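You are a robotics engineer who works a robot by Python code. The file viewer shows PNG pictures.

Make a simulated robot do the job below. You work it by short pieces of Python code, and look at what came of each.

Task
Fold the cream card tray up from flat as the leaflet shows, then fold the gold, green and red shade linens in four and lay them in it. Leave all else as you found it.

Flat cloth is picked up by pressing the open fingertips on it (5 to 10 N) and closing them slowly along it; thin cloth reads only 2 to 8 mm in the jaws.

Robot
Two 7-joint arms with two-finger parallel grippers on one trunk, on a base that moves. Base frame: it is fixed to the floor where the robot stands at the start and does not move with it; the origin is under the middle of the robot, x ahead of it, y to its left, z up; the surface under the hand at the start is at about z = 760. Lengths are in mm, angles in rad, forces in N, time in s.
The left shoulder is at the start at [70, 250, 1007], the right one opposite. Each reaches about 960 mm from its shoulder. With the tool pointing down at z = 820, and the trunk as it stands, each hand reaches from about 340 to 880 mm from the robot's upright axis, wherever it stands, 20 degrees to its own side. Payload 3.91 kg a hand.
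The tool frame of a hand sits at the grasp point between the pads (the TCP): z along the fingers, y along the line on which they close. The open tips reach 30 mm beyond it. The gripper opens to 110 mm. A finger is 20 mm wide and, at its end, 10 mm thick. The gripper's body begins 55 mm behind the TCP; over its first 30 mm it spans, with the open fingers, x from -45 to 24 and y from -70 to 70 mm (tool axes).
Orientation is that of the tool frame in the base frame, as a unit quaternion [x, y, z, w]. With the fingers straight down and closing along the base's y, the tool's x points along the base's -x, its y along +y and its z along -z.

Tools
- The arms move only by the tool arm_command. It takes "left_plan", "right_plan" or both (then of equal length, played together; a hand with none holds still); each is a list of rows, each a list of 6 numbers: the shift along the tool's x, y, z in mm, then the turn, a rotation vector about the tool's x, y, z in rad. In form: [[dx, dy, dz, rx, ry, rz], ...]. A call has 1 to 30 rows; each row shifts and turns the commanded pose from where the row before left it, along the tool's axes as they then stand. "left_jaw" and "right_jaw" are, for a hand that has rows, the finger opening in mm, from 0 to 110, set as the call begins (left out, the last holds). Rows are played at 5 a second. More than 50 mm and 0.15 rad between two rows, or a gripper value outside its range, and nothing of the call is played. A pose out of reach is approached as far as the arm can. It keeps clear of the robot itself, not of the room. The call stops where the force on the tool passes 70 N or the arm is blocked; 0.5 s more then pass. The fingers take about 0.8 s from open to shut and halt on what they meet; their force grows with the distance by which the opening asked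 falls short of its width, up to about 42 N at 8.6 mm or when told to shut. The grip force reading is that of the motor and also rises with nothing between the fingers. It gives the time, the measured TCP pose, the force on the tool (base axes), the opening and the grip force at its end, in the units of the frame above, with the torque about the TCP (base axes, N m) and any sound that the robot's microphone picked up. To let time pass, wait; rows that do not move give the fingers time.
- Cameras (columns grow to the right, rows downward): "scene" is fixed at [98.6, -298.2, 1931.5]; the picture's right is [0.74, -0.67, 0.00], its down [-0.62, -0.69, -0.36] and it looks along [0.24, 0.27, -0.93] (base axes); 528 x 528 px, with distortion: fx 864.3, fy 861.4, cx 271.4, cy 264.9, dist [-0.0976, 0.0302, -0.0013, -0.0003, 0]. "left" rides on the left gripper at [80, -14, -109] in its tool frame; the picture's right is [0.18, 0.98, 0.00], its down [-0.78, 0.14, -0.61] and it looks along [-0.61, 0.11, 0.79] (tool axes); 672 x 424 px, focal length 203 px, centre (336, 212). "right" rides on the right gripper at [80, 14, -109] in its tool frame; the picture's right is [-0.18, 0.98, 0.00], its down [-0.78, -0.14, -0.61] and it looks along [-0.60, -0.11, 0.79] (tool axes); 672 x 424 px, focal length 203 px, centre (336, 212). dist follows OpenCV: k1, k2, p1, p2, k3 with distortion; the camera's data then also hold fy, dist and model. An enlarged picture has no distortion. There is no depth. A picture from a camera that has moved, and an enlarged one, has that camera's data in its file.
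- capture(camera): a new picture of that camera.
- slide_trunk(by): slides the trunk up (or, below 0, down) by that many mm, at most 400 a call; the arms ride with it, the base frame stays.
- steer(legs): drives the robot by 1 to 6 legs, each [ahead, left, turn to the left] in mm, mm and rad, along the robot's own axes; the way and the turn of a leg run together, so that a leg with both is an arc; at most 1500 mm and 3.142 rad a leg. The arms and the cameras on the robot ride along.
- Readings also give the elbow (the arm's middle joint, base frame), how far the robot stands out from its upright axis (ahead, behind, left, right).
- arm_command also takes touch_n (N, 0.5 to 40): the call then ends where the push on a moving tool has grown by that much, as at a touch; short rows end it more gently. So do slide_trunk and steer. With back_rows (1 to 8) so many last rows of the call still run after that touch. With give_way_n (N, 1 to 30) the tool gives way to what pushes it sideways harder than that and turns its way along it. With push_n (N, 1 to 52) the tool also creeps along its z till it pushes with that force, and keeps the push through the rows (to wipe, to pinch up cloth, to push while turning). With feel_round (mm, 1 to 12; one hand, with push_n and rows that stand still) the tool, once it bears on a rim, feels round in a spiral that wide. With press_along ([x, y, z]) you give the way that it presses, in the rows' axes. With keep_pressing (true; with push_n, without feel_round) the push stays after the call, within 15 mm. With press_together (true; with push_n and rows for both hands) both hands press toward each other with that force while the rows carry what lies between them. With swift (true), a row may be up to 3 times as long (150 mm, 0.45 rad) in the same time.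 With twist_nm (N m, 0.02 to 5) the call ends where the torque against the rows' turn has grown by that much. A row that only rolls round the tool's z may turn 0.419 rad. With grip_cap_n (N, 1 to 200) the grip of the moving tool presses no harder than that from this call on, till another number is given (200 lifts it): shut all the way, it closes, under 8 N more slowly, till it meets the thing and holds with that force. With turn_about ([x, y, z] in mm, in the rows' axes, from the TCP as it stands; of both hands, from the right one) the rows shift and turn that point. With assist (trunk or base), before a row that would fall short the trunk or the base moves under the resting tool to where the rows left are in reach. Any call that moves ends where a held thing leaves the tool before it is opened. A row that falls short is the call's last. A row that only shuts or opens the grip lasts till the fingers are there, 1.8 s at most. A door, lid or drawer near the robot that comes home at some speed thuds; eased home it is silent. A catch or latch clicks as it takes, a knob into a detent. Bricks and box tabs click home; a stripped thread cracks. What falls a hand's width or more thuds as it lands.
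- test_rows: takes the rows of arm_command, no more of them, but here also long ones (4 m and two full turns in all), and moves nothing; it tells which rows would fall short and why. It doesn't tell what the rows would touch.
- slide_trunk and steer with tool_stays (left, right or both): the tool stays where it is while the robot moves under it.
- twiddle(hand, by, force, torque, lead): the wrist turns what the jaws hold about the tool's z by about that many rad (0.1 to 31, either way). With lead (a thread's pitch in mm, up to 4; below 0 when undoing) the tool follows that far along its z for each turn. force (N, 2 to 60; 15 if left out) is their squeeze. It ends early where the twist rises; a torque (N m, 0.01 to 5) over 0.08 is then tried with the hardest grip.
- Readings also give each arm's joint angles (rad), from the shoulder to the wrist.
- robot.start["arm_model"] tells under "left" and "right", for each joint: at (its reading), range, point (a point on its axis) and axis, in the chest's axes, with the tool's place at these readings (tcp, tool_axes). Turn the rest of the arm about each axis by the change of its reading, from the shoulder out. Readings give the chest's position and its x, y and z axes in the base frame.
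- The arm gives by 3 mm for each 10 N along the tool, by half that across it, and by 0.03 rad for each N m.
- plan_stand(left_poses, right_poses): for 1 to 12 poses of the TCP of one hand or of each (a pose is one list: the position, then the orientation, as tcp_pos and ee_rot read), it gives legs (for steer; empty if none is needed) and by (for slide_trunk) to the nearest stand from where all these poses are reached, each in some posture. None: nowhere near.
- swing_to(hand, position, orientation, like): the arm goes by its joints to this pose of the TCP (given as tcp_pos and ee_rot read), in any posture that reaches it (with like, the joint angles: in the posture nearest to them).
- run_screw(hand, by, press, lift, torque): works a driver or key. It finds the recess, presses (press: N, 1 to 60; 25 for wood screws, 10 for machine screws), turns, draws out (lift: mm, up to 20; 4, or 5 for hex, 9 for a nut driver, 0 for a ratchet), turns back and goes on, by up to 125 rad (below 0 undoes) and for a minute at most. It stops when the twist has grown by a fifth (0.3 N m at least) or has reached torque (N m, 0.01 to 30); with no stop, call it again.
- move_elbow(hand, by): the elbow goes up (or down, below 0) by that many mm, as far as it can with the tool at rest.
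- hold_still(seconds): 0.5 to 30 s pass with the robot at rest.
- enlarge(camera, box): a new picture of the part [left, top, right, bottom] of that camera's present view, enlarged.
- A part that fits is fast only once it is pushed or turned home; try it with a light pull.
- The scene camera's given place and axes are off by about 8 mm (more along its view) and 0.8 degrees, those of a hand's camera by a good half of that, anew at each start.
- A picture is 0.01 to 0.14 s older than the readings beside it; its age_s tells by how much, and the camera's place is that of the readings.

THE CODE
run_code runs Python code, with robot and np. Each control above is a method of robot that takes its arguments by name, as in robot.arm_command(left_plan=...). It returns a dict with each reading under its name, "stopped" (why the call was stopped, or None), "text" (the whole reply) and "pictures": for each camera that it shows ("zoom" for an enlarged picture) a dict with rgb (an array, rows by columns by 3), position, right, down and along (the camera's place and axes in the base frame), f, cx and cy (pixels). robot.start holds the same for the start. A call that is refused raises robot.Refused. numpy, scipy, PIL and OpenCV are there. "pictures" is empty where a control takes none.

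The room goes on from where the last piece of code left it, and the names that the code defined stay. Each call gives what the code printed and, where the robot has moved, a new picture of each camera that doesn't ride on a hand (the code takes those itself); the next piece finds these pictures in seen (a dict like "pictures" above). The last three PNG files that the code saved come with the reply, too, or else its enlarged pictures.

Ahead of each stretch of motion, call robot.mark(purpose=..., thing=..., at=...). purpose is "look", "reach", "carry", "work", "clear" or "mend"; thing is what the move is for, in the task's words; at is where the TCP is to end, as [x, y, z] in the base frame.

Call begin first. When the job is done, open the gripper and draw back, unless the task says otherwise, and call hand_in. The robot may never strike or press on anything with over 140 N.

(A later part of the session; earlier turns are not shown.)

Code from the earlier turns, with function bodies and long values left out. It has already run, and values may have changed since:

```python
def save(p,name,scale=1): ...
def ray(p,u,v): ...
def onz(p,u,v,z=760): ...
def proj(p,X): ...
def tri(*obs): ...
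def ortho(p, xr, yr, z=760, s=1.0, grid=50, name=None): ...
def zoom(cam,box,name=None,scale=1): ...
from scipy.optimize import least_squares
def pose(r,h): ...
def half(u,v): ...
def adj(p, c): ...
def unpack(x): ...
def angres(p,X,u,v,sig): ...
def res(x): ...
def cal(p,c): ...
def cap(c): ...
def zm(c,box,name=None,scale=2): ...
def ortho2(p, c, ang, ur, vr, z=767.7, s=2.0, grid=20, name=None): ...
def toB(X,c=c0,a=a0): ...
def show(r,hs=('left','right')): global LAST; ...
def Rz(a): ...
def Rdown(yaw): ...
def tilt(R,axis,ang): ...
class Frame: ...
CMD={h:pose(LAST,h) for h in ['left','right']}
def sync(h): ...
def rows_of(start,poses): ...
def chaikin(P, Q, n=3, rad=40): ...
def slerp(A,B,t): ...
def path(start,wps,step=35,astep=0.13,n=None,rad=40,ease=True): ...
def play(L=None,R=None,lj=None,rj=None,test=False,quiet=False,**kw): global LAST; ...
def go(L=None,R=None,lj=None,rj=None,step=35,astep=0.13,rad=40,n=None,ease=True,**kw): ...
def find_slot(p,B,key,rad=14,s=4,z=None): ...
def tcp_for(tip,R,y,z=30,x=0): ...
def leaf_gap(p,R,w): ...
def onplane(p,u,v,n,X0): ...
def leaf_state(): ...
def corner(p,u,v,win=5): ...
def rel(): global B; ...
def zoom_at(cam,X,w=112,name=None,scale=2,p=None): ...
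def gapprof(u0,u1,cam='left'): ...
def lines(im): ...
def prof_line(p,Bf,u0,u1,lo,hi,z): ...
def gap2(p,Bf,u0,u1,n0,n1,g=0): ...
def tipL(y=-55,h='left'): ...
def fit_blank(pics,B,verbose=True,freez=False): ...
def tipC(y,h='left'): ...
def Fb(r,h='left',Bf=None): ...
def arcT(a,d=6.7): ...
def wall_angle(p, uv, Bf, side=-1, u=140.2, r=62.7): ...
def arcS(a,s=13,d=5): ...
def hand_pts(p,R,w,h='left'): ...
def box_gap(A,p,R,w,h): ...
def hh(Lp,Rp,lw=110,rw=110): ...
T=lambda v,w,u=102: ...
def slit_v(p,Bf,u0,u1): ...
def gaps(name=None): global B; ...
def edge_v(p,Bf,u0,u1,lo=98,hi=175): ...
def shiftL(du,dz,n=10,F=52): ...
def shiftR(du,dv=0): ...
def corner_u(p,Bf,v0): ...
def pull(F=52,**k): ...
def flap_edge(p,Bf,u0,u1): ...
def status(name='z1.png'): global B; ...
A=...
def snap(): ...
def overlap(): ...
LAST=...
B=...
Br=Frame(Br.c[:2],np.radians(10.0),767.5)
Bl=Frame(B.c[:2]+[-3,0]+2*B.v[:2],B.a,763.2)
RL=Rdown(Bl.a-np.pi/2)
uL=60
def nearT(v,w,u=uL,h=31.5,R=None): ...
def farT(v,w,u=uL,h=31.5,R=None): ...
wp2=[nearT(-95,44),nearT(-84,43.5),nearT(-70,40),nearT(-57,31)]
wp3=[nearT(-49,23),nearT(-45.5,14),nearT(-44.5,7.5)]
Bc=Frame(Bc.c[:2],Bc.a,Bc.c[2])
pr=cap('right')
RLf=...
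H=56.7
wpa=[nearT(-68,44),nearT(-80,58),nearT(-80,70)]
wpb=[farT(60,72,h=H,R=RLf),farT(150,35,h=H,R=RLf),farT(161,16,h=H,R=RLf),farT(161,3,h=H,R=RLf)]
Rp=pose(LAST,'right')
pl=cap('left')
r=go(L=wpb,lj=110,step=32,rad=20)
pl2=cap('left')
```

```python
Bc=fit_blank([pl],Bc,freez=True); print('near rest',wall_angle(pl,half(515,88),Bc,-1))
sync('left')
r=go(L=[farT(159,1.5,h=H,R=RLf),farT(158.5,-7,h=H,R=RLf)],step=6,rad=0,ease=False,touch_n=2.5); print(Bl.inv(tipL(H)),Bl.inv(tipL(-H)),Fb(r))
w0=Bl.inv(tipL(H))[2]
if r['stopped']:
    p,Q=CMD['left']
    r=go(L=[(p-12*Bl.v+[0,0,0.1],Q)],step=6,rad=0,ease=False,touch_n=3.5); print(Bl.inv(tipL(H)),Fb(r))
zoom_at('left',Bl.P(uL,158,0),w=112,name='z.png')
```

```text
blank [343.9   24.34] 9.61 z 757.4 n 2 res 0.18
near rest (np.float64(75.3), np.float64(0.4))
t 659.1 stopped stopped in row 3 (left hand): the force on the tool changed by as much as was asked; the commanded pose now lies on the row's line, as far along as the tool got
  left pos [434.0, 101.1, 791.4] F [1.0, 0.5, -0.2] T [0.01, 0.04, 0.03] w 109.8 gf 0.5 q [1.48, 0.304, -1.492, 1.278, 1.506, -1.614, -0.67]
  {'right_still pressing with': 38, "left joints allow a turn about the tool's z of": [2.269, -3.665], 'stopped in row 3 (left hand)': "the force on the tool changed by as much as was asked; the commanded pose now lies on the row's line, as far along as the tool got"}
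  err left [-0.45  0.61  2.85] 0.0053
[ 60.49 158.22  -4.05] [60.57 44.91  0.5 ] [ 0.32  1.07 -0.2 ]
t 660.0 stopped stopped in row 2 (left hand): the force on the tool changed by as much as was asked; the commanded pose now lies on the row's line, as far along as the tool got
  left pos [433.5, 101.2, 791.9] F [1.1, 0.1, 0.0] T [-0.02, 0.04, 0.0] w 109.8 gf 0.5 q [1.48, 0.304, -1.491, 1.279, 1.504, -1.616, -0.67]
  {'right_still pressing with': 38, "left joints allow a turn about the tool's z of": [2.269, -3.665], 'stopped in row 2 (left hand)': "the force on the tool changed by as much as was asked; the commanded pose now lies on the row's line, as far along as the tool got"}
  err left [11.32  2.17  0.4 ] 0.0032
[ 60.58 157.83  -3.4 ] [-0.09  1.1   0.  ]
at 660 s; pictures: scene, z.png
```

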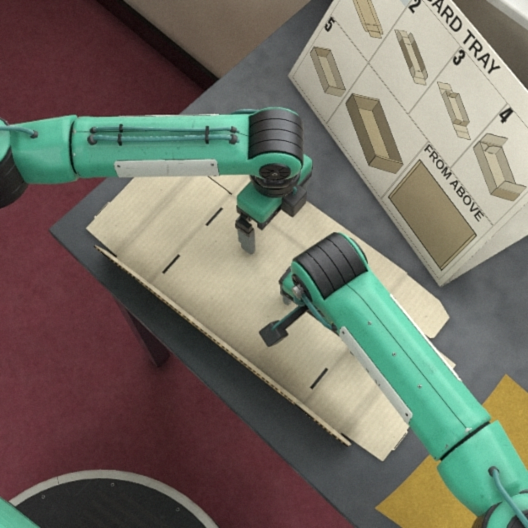

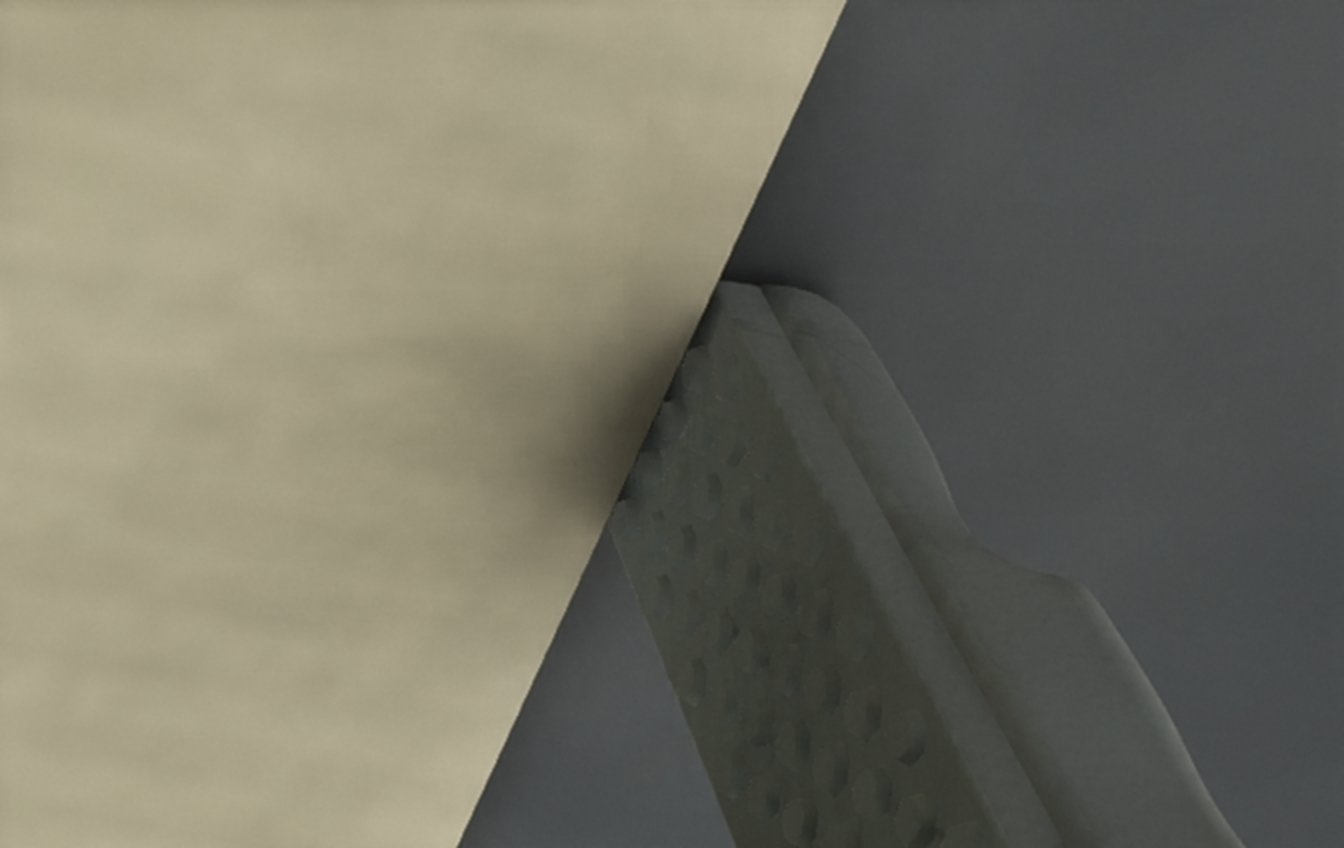

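```python
dv,dw=3.8,-4.2
def fa(v,w): return farT(v+dv,w+dw,h=H,R=RLf)
robot.mark(purpose='work',thing='cream card tray',at=list(fa(55,30)[0]))
S=[fa(151,-0.3),fa(148,-0.3),fa(147.8,0),fa(147.3,6),fa(145.6,16.8),fa(139.6,30.7),fa(133.5,39),fa(130,42.5)]
r=play(L=S); print(Fb(r),Bl.inv(tipL(H)))
pl=cap('left'); save(pl,'l.png',2); zoom_at('left',tipL(H),w=112,name='z.png',p=pl); show(r)
```

```text
t 661.8 stopped None
  left pos [412.8, 98.4, 833.4] F [10.1, 5.8, 1.3] T [0.18, -0.28, 0.21] w 110.0 gf 1.7 q [1.524, 0.339, -1.456, 1.381, 1.527, -1.681, -0.583]
  {'right_still pressing with': 38, "left joints allow a turn about the tool's z of": [2.269, -3.665]}
  err left [ 2.68  2.17 -0.45] 0.0232
[ 3.97 10.95  1.3 ] [ 62.88 137.2   38.55]
t 661.8 stopped None
  left pos [412.8, 98.4, 833.4] F [10.1, 5.8, 1.3] T [0.18, -0.28, 0.21] w 110.0 gf 1.7 q [1.524, 0.339, -1.456, 1.381, 1.527, -1.681, -0.583]
  right pos [377.3, -60.8, 795.8] F [-4.9, -4.5, 38.1] T [-0.39, 0.16, 0.35] w 109.8 gf 0.1 q [1.567, 0.504, -1.621, 1.712, -1.587, 1.522, -1.871]
  {'right_still pressing with': 38, "left joints allow a turn about the tool's z of": [2.269, -3.665]}
at 662 s; pictures: scene, l.png, z.png
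```

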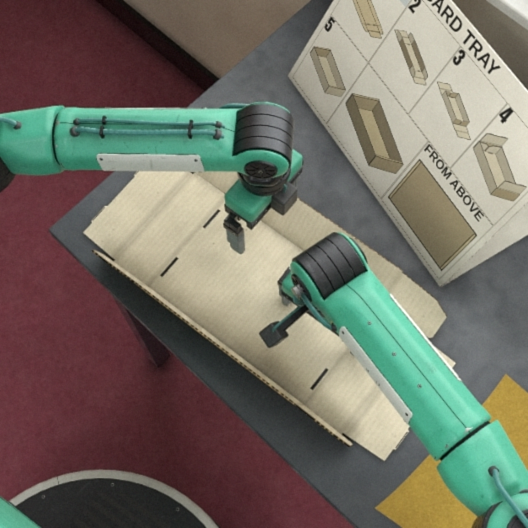

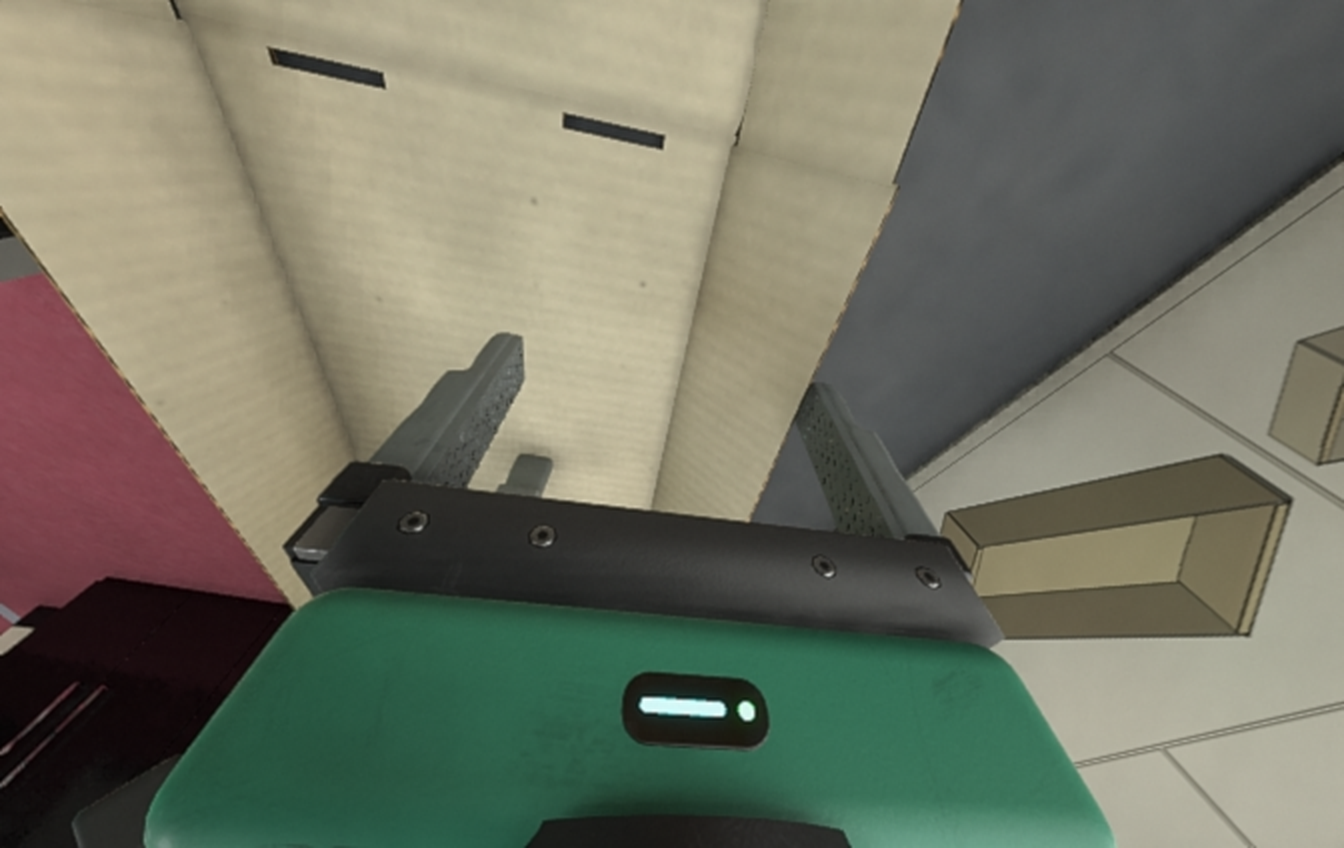

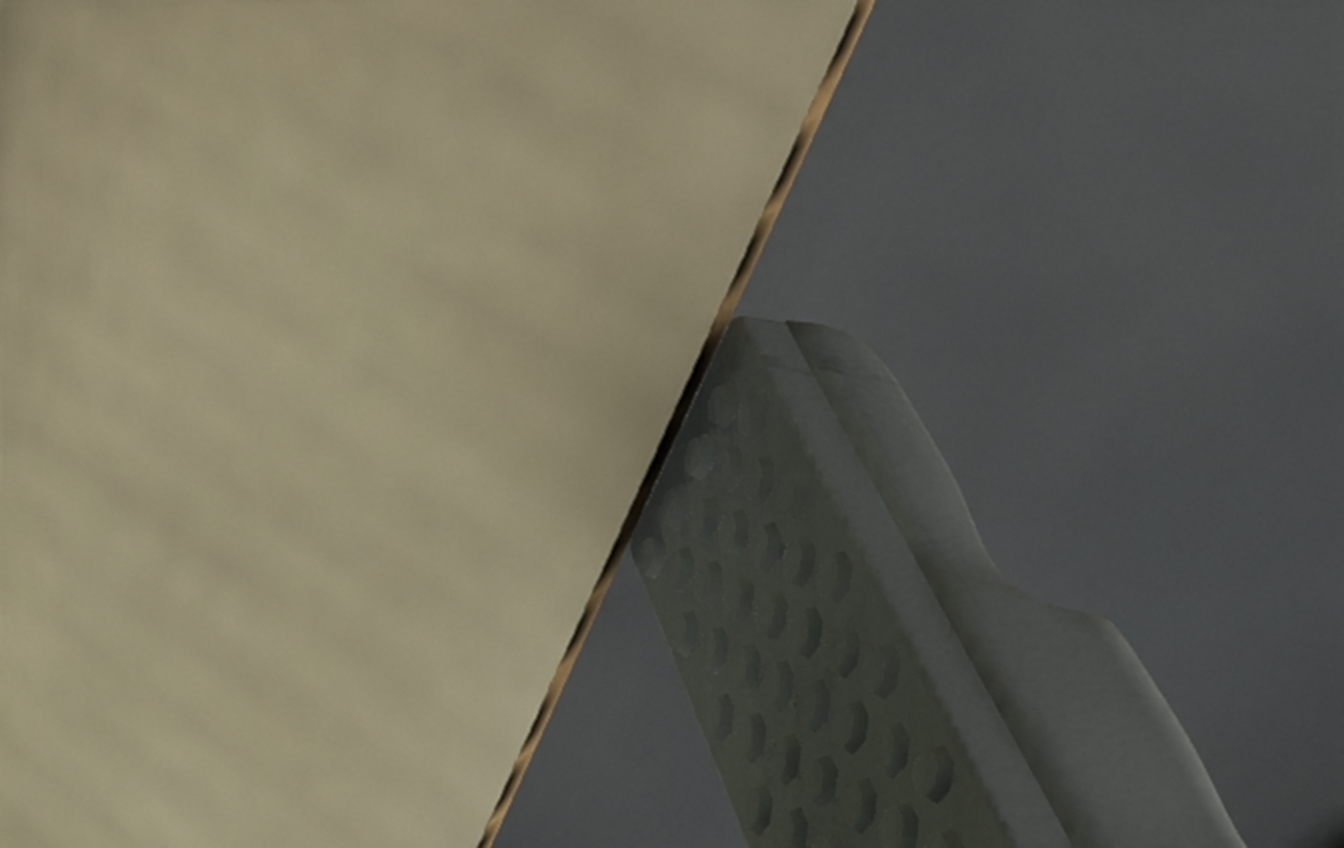

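```python
S=[fa(126,47),fa(121.5,51),fa(112.6,56),fa(103,59),fa(98,59.5)]
r=play(L=S); print(Fb(r),Bl.inv(tipL(H)))
pl=cap('left'); save(pl,'l.png',2); zoom_at('left',tipL(H),w=112,name='z.png',p=pl)
```

```text
t 663.1 stopped None
  left pos [380.5, 91.4, 851.8] F [5.6, 3.4, 2.4] T [0.09, -0.17, 0.13] w 110.0 gf 1.6 q [1.545, 0.38, -1.445, 1.506, 1.564, -1.703, -0.501]
  {'right_still pressing with': 38, "left joints allow a turn about the tool's z of": [2.443, -3.491]}
  err left [1.9  0.7  0.95] 0.0176
[2.38 6.1  2.4 ] [ 61.2  104.14  56.86]
at 663 s; pictures: scene, l.png, z.png
```

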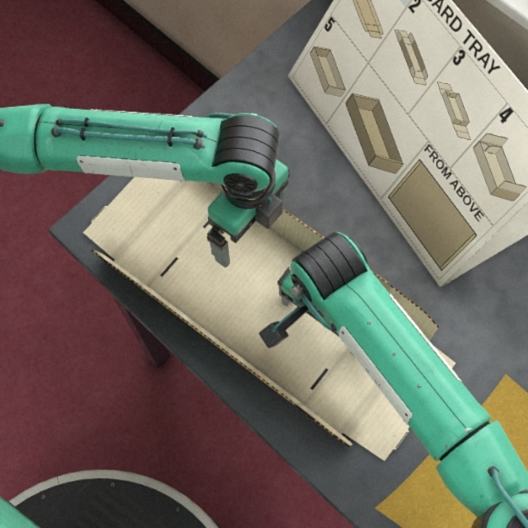

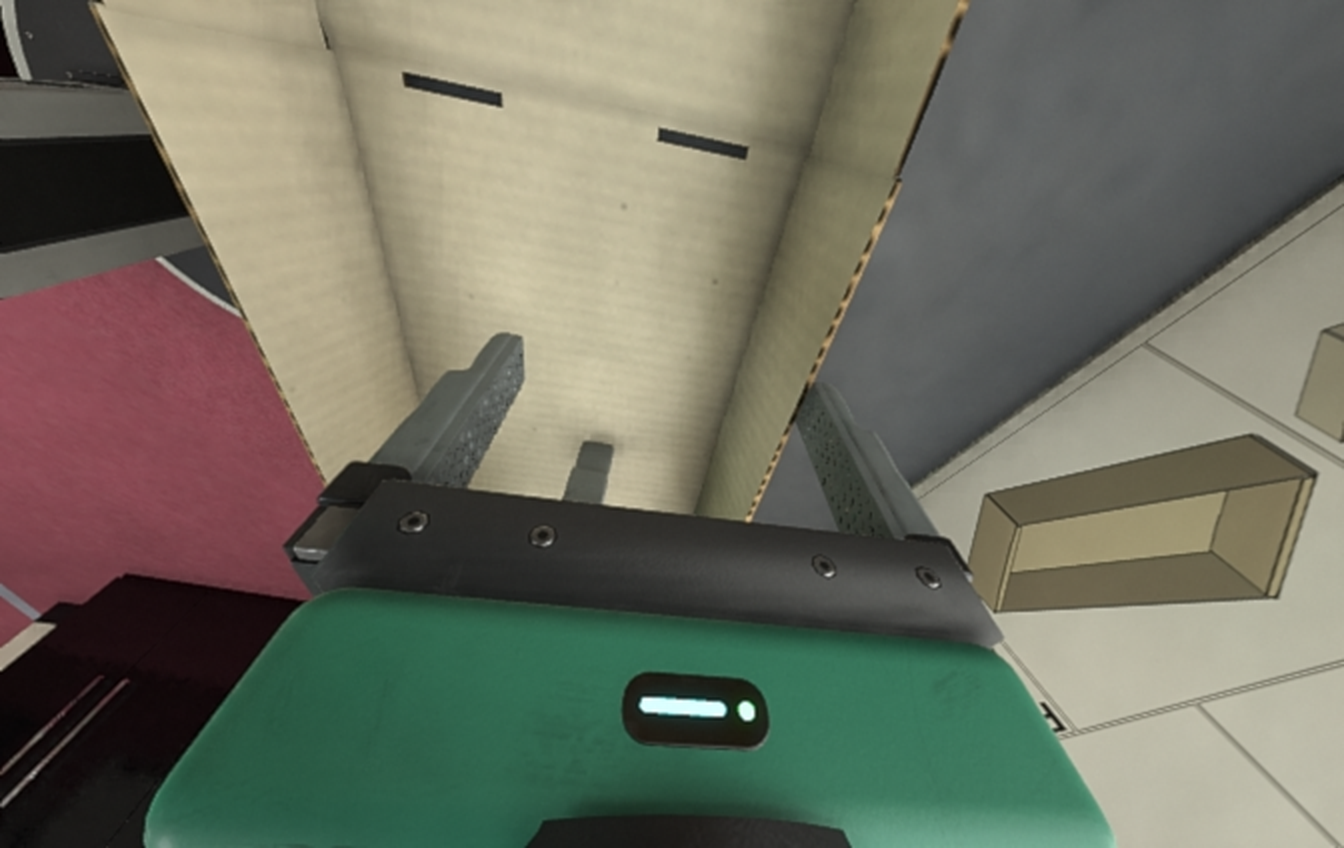

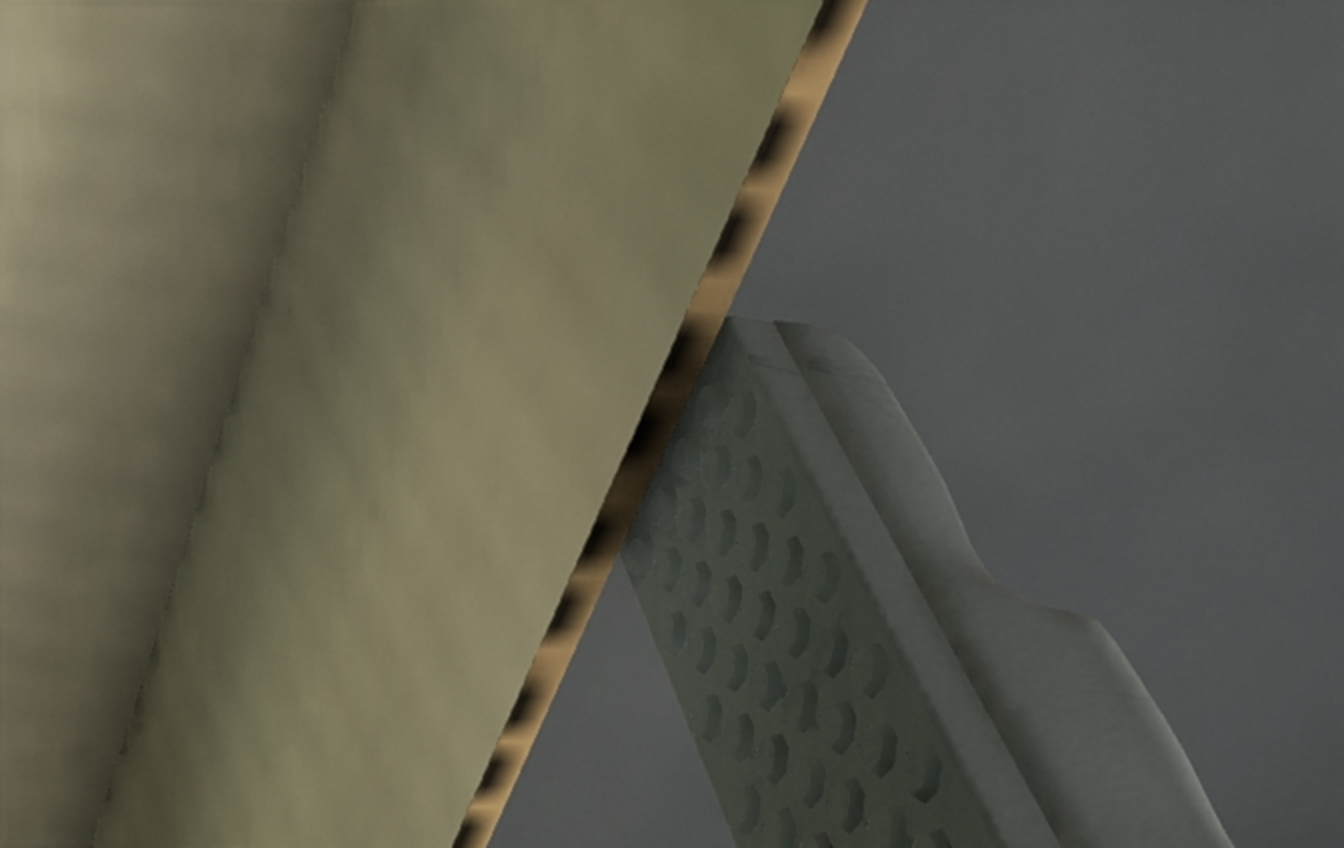

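```python
r=go(L=[fa(92,53),fa(84,49),fa(70,44.5),fa(59,37)],step=10,rad=4); print(Fb(r),Bl.inv(tipL(H)))
r=go(L=[fa(53,31.5),fa(48,24)],step=8,rad=0,ease=False,touch_n=8); print(Fb(r),Bl.inv(tipL(H)))
pl=cap('left'); save(pl,'l.png',2)
r=robot.hold_still(seconds=1.0); show(r)
```

```text
t 664.6 stopped None
  left pos [341.1, 83.2, 831.2] F [3.2, 0.7, 5.4] T [0.03, -0.28, 0.02] w 109.9 gf 1.0 q [1.504, 0.431, -1.449, 1.66, 1.543, -1.681, -0.408]
  {'right_still pressing with': 38, "left joints allow a turn about the tool's z of": [2.443, -3.316]}
  err left [ 0.92 -0.77  2.85] 0.0156
[0.14 3.27 5.4 ] [59.51 64.   36.4 ]
t 666.0 stopped stopped in row 3 (left hand): the force on the tool changed by as much as was asked; the commanded pose now lies on the row's line, as far along as the tool got
  left pos [335.9, 82.1, 825.9] F [4.5, 0.2, 4.8] T [0.05, -0.3, -0.02] w 110.0 gf 1.7 q [1.494, 0.44, -1.45, 1.688, 1.524, -1.672, -0.387]
  {'right_still pressing with': 38, "left joints allow a turn about the tool's z of": [2.443, -3.316], 'stopped in row 3 (left hand)': "the force on the tool changed by as much as was asked; the commanded pose now lies on the row's line, as far along as the tool got"}
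  err left [ 6.55  0.03 10.55] 0.0287
[-0.58  4.47  4.8 ] [59.58 59.09 31.83]
t 667.0 stopped None
  left pos [335.9, 82.2, 826.3] F [3.9, 0.6, 5.8] T [-0.01, -0.35, 0.0] w 110.0 gf 1.2 q [1.494, 0.436, -1.449, 1.677, 1.536, -1.681, -0.398]
  right pos [377.3, -60.8, 795.8] F [-3.7, -3.0, 37.2] T [-0.41, 0.14, 0.35] w 109.8 gf 0.0 q [1.567, 0.503, -1.623, 1.709, -1.588, 1.522, -1.873]
  {'left_mean force': [3.89, 0.55, 5.63], 'right_mean force': [-3.85, -3.17, 37.16], 'right_still pressing with': 38}
at 667 s; pictures: scene, l.png
```

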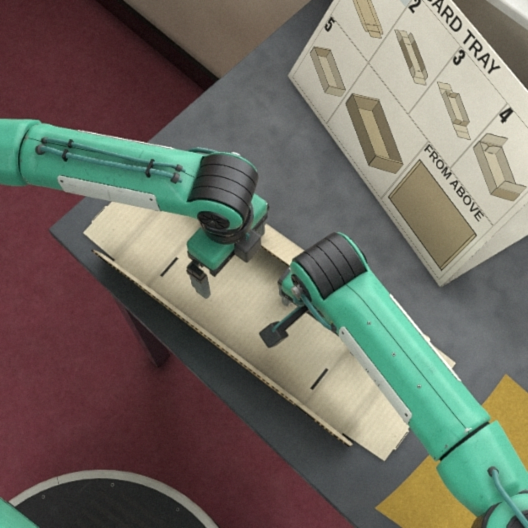

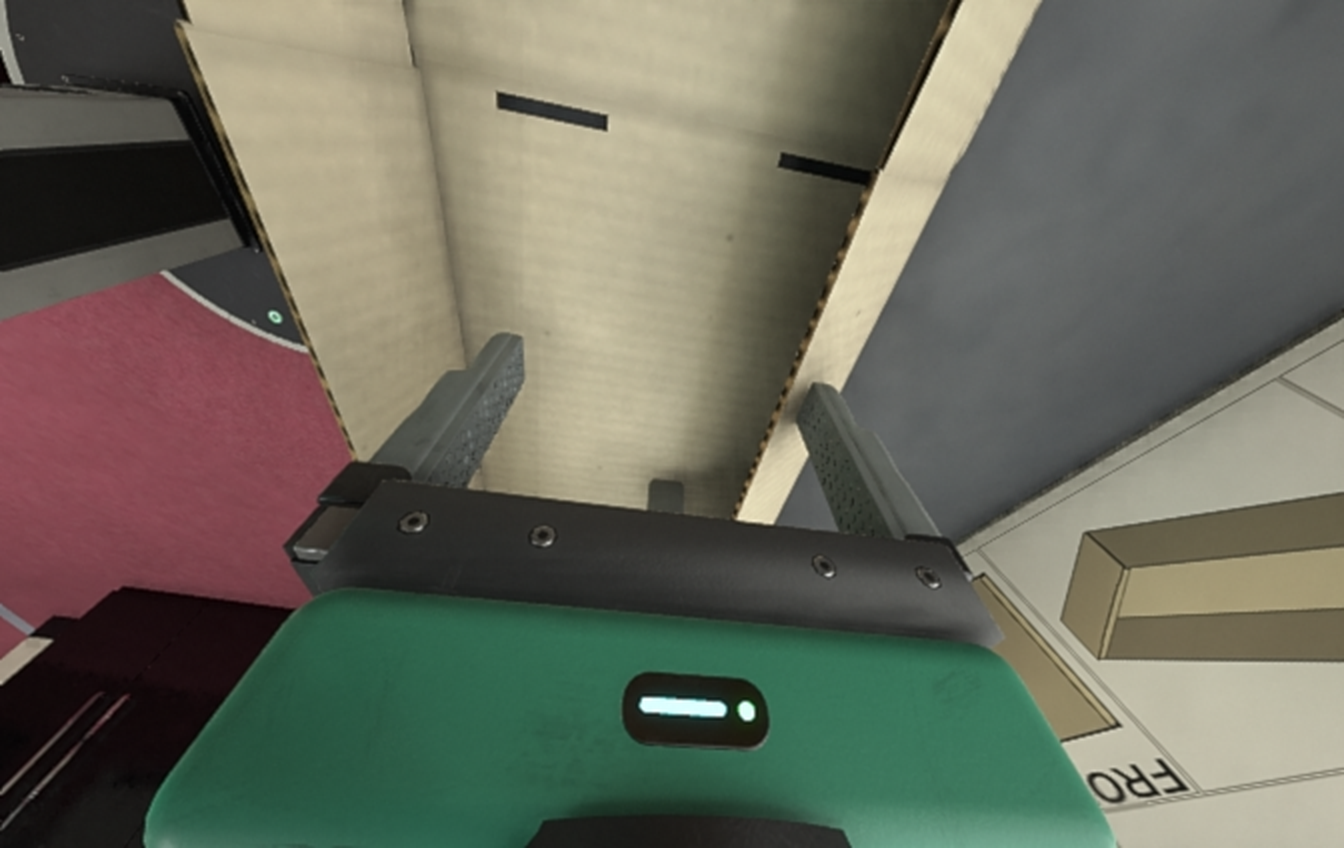

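```python
def refit(p,Bf,k=None):
    x=fit_blank([p],Bf,freez=True); return x
A=find_slot(pl,Bc,(136.3,-48.55)); print(A)
# slot corners by hand for a two-slot fit
def fit_pts(p,uv,loc,Bf,freez=True):
    f=lambda x: np.concatenate([proj(p,Frame(x[:2],x[2],x[3] if freez else Bf.c[2]).P(*l))-np.array(q) for l,q in zip(loc,uv)])
    s=least_squares(f,[Bf.c[0],Bf.c[1],Bf.a,Bf.c[2]]); print('fit',s.x[:2],np.degrees(s.x[2]).round(2),s.x[3].round(1),np.abs(s.fun).max().round(1)); return Frame(s.x[:2],s.x[2],s.x[3] if freez else Bf.c[2])
Bc2=fit_pts(pl,[half(498,100),half(607,122),half(780,160)],[(136.3,-66.8,0),(136.3,-30.3,0),(136.3,30.3,0)],Bc)
print(wall_angle(pl,half(870,175),Bc2,1),wall_angle(pl,half(185,22),Bc2,-1))
pr=cap('right'); save(pr,'r.png',2)
```

```text
Traceback (most recent call last):
  File "code89", line 3, in <module>
    A=find_slot(pl,Bc,(136.3,-48.55)); print(A)
  File "code18", line 4, in find_slot
    u0,v0=SLOTS[key]; z=ZF if z is None else z
          ~~~~~^^^^^
KeyError: (136.3, -48.55)
at 667 s; pictures: none, as the robot has not moved
```

```python
def fit_pts(p,uv,loc,Bf,freez=True):
    f=lambda x: np.concatenate([proj(p,Frame(x[:2],x[2],x[3] if freez else Bf.c[2]).P(*l))-np.array(q) for l,q in zip(loc,uv)])
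    s=least_squares(f,[Bf.c[0],Bf.c[1],Bf.a,Bf.c[2]]); print('fit',s.x[:2],np.degrees(s.x[2]).round(2),s.x[3].round(1),np.abs(s.fun).max().round(1)); return Frame(s.x[:2],s.x[2],s.x[3] if freez else Bf.c[2])
Bc2=fit_pts(pl,[half(498,100),half(607,122),half(780,160)],[(136.3,-66.8,0),(136.3,-30.3,0),(136.3,30.3,0)],Bc)
print(wall_angle(pl,half(870,175),Bc2,1),wall_angle(pl,half(185,22),Bc2,-1))
pr=cap('right'); save(pr,'r.png',2)
```

```text
fit [341.12  23.71] 10.7 763.8 0.5
(np.float64(136.4), np.float64(3.2)) (np.float64(77.0), np.float64(0.5))
at 667 s; pictures: r.png
```

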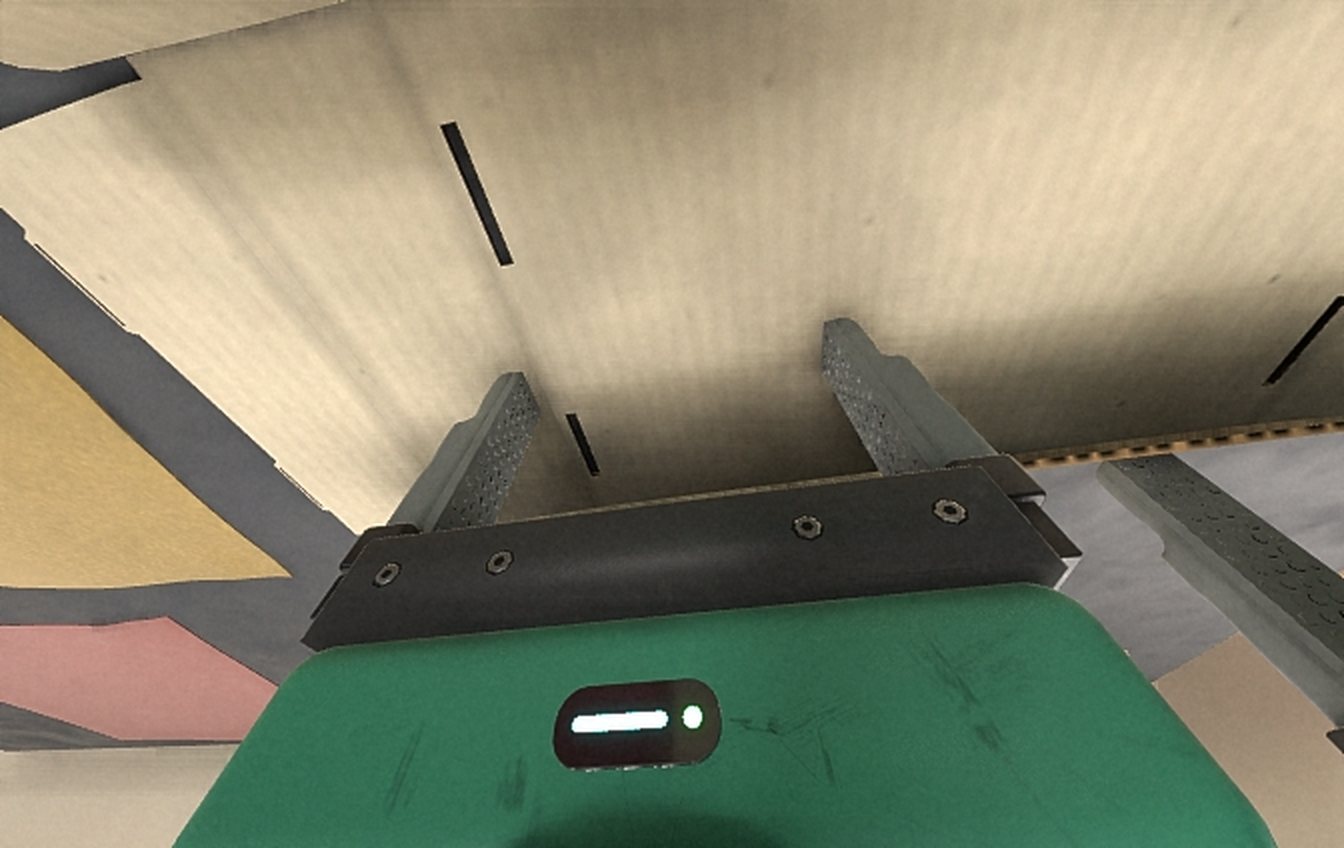

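```python
def edge_angle(p,uv,Bf,side,r=62.7,v0=91,off=0):
    f=lambda x: proj(p,Bf.P(x[1],side*(v0+r*np.cos(x[0])+off*np.sin(x[0])),r*np.sin(x[0])-off*np.cos(x[0])))-np.array(uv)
    out=[]
    for a in (0.3,1.2,2.4):
        s=least_squares(f,[a,60]); out.append((round(np.degrees(s.x[0]),1),round(s.x[1]),round(s.cost,2)))
    return sorted(set(out))
for q in [(868,178),(800,347),(737,510)]: print(edge_angle(pl,half(*q),Bc2,1))
for q in [(1100,459),(1300,430),(700,497)]: print(edge_angle(pr,half(*q),Br,1))
z=zoom_at('left',Bc2.P(140,45,42),w=112,name='z.png',p=pl)
```

```text
[(np.float64(-92.0), 134, np.float64(0.0)), (np.float64(136.3), 138, np.float64(0.0))]
[(np.float64(-92.1), 41, np.float64(0.0)), (np.float64(136.3), 87, np.float64(0.0))]
[(np.float64(-90.2), -115, np.float64(0.0)), (np.float64(135.3), 3, np.float64(0.0))]
[(np.float64(-37.9), 140, np.float64(0.0)), (np.float64(137.2), 38, np.float64(0.0))]
[(np.float64(-41.1), 242, np.float64(0.0)), (np.float64(138.8), 92, np.float64(0.0))]
[(np.float64(-42.1), -93, np.float64(0.0)), (np.float64(139.4), -85, np.float64(0.0))]
at 667 s; pictures: z.png
```

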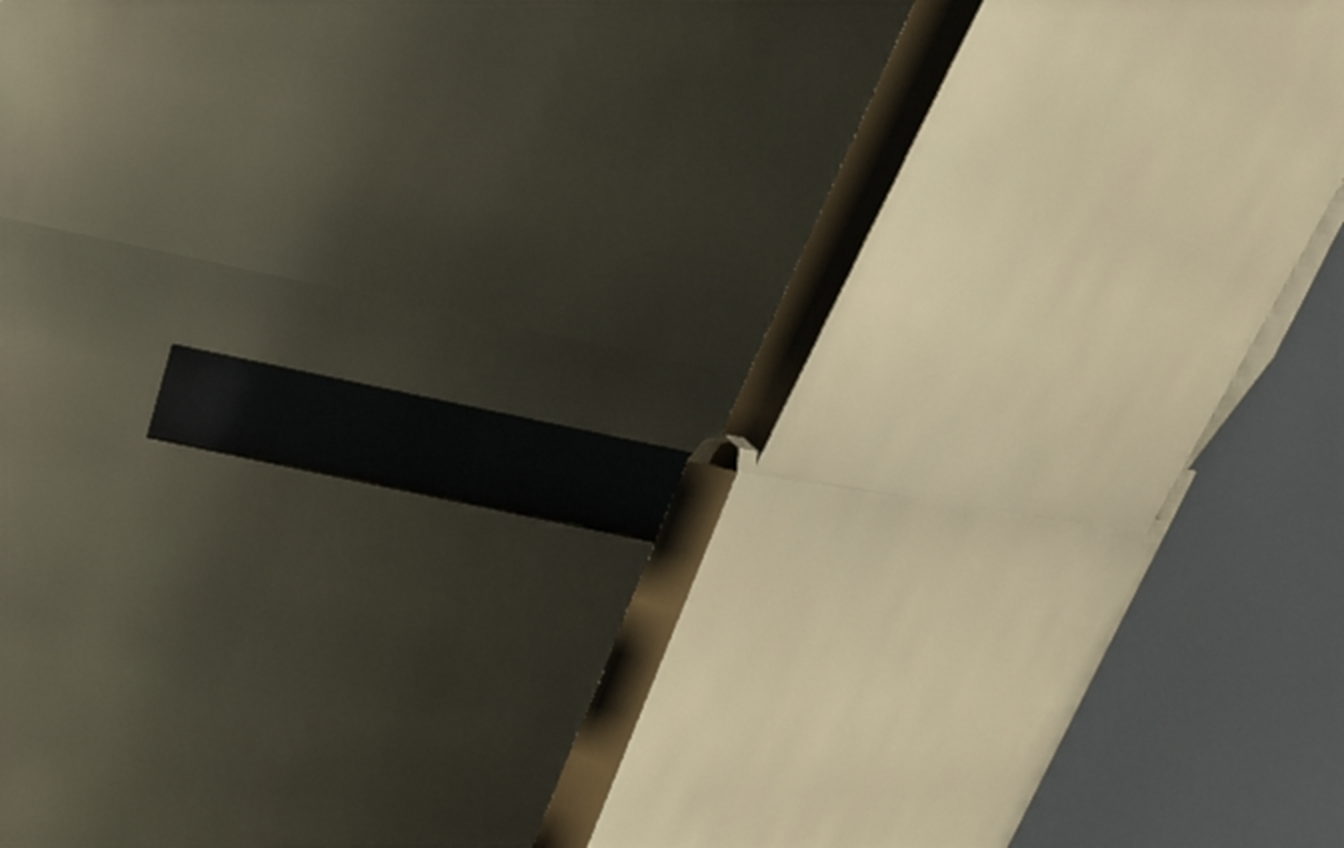

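```python
w1=[fa(72,46),fa(92,49),fa(112,44)]
Bl=Frame(Bc2.c[:2]+3.5*Bc2.v[:2],np.radians(10.6),762.3); RL=Rdown(Bl.a-np.pi/2)
def fE(u,v,w=24): return farT(v,w,u=u,h=56.2,R=RL)
wp=w1+[fE(110,120,32),fE(193,120)]
sweep=[fE(195,85),fE(182,56),fE(155,49),fE(135,53)]
t=go(L=wp+sweep+[fE(244,55),fE(244,-6),fE(215,-6),fE(215,50),fE(105,56)],rad=10,test=True)
robot.mark(purpose='reach',thing='cream card tray',at=list(wp[-1][0]))
r=go(L=wp,step=20,rad=12); sync('left'); print(Bl.inv(tipL(56.2)))
pl=cap('left'); save(pl,'l.png',2); pr=cap('right'); save(pr,'r.png',2)
```

```text
every row is in reach
t 669.6 stopped None
  left pos [371.7, 226.7, 812.1] F [0.5, 0.1, -0.3] T [-0.01, 0.07, 0.01] w 109.6 gf 0.0 q [1.484, 0.63, -1.447, 1.534, 1.52, -1.655, -0.733]
  {'right_still pressing with': 38, "left joints allow a turn about the tool's z of": [2.269, -3.665]}
  err left [-0.07  0.9  -4.2 ] 0.0283
[193.46 119.25  18.27]
at 670 s; pictures: scene, l.png, r.png
```

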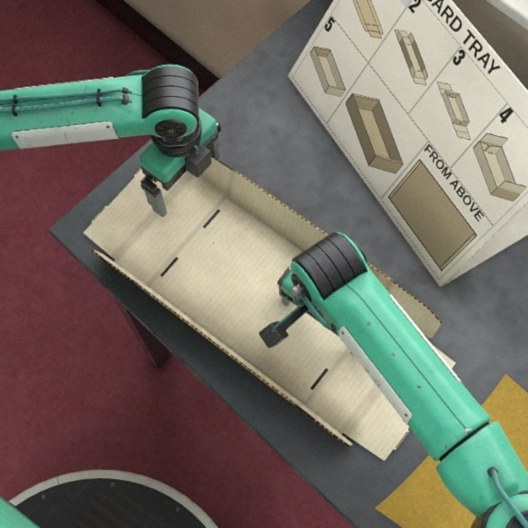

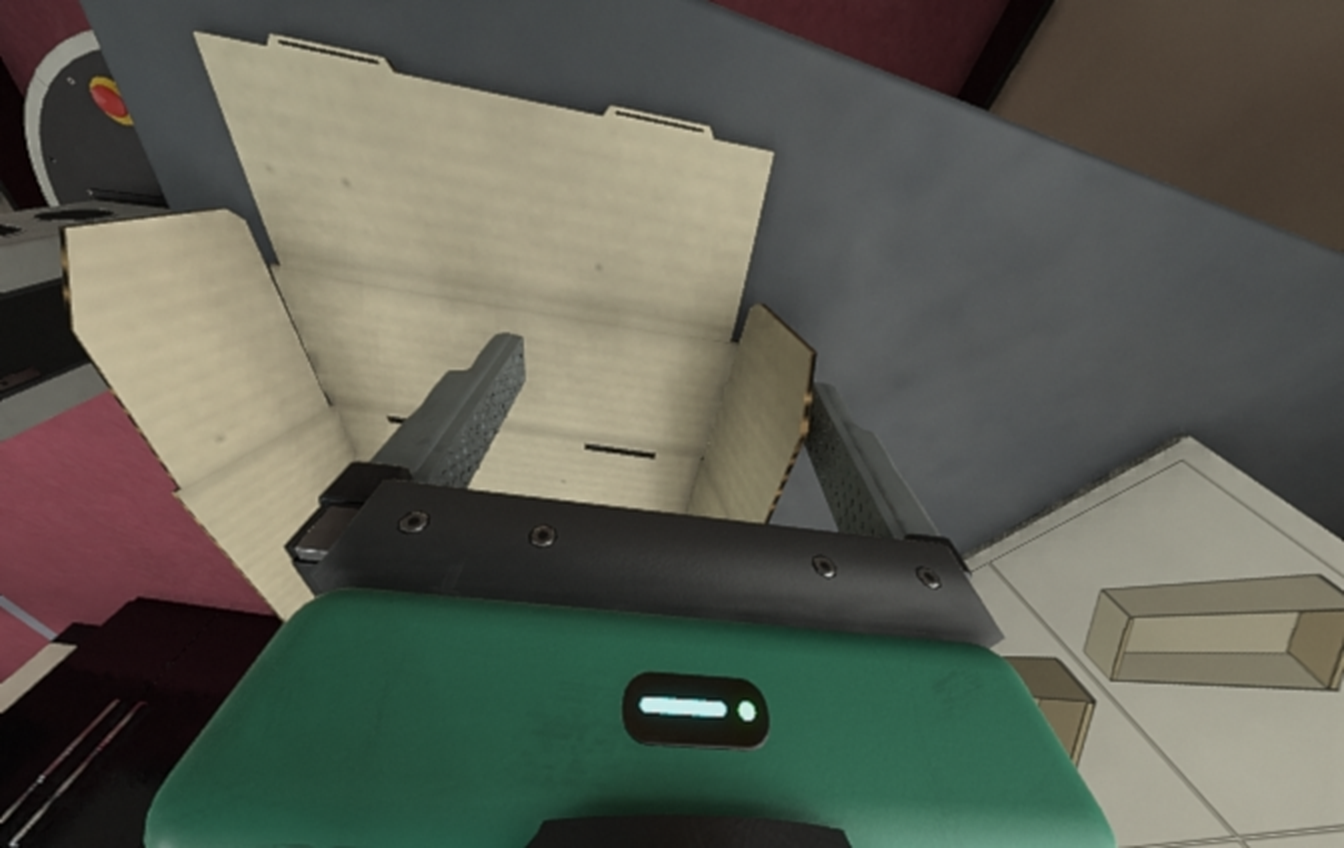

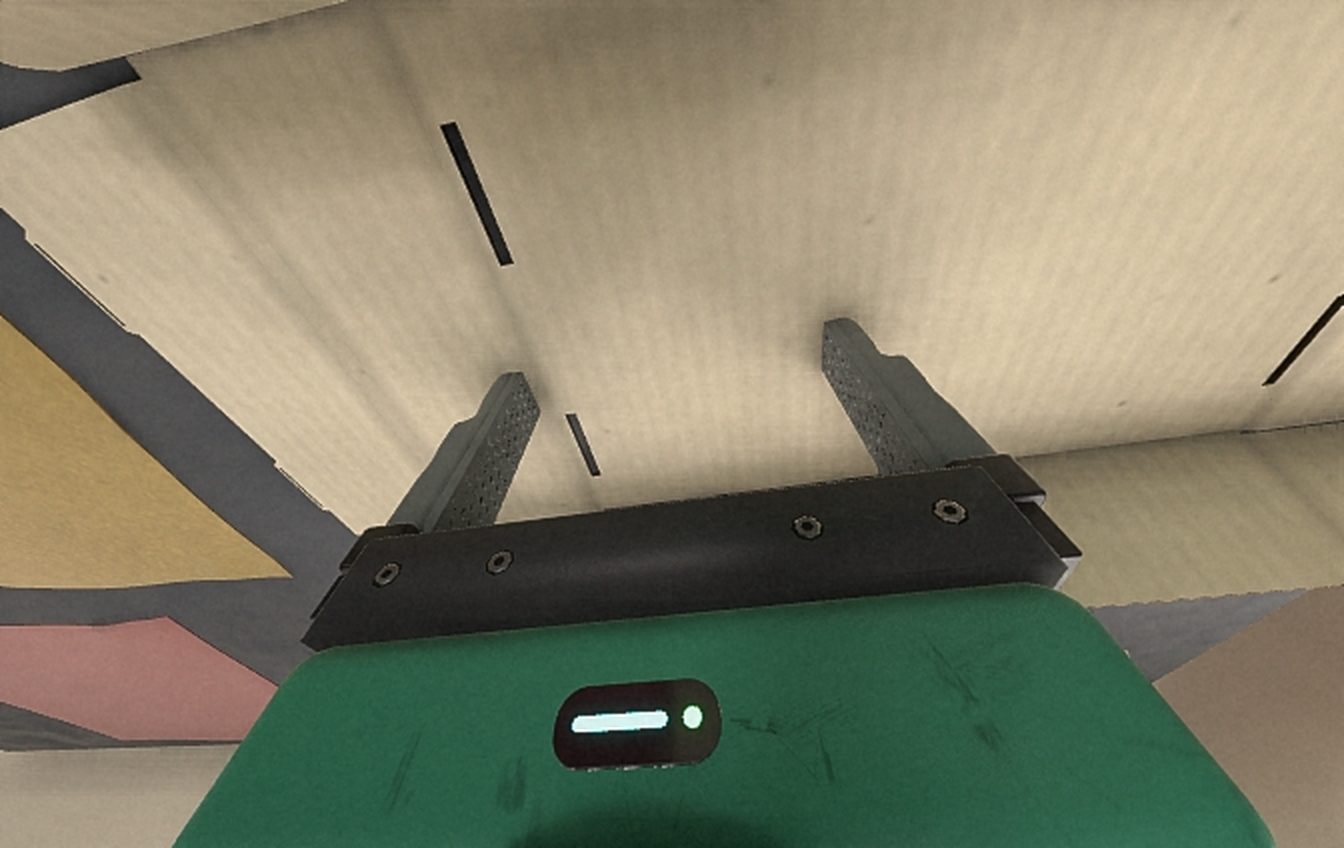

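```python
Bc=fit_pts(pl,[half(194,32),half(774,153),half(586,446),half(655,455)],[(273.4,-85.6,0),(273.4,85.6,0),(136.3,30.3,0),(136.3,66.8,0)],Bc2)
print(wall_angle(pl,half(178,491),Bc,-1), edge_angle(pl,half(768,520),Bc,1,r=61))
robot.mark(purpose='work',thing='cream card tray',at=list(sweep[-1][0]))
r=go(L=sweep,step=17,rad=12); print(Fb(r))
pl=cap('left'); save(pl,'l.png',2)
```

```text
fit [342.01  24.09] 10.76 764.2 0.9
(np.float64(76.7), np.float64(1.9)) [(np.float64(-17.8), 78, np.float64(0.0)), (np.float64(73.4), 167, np.float64(0.0))]
t 671.6 stopped None
  left pos [316.1, 156.3, 816.4] F [0.3, 1.0, 0.1] T [-0.01, 0.05, 0.07] w 109.6 gf 0.1 q [1.478, 0.62, -1.454, 1.78, 1.508, -1.649, -0.478]
  {'right_still pressing with': 38, "left joints allow a turn about the tool's z of": [2.443, -3.491]}
  err left [-0.49 -0.17  0.1 ] 0.0042
[0.93 0.48 0.1 ]
at 672 s; pictures: scene, l.png
```

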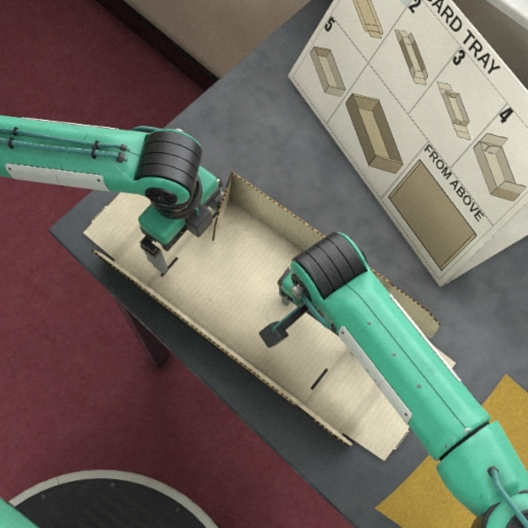

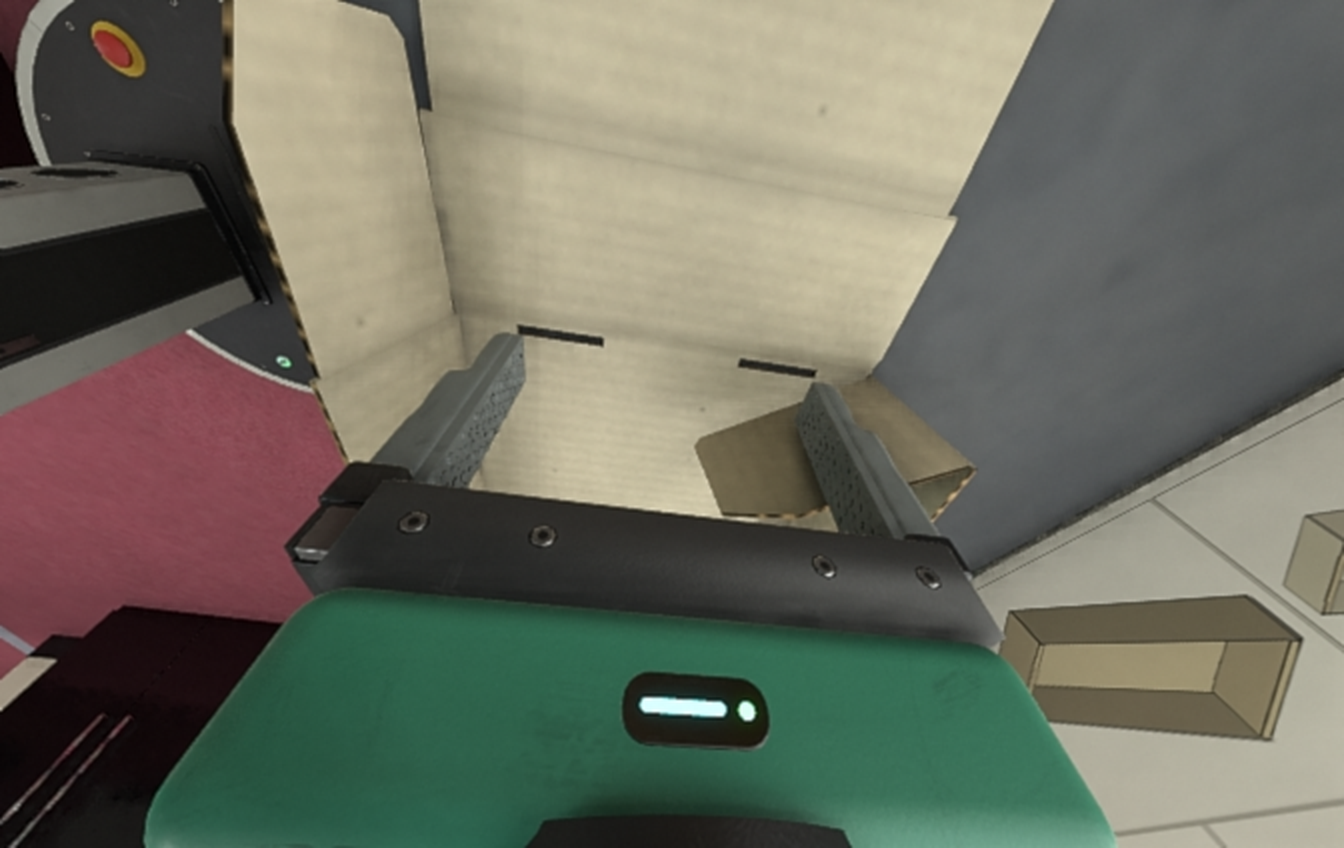

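```python
wp=[fE(244,54),fE(244,-7),fE(216,-7)]
robot.mark(purpose='reach',thing='cream card tray',at=list(wp[-1][0]))
r=go(L=wp,step=26,rad=14); print(Fb(r))
pl=cap('left'); save(pl,'l.png',2)
def earP(Bf,eu,sv,th,phi,s,h):
    eh=np.array([0,sv*np.cos(th),np.sin(th)]); en=np.array([0,-sv*np.sin(th),np.cos(th)]); e=np.array([eu,0,0])
    return Bf.P(*(np.array([eu*140.2,sv*91,0])+h*eh+s*(np.cos(phi)*e+np.sin(phi)*en)))
def ear_fit(p,Bf,eu,sv,pts):
    f=lambda x: np.concatenate([proj(p,earP(Bf,eu,sv,x[0],x[1],s,h))-np.array(q) for q,s,h in pts])
    s=least_squares(f,[1.3,1.2]); return np.degrees(s.x).round(1),np.abs(s.fun).max().round(1)
```

```text
t 674.6 stopped None
  left pos [242.5, 225.1, 816.1] F [0.2, 0.3, -0.2] T [-0.04, 0.03, 0.01] w 109.6 gf 0.0 q [1.452, 0.876, -1.433, 2.0, 1.52, -1.646, -0.515]
  {'right_still pressing with': 38, "left joints allow a turn about the tool's z of": [2.443, -3.491]}
  err left [-0.21  0.05 -0.2 ] 0.0059
[ 0.26  0.25 -0.2 ]
at 675 s; pictures: scene, l.png
```

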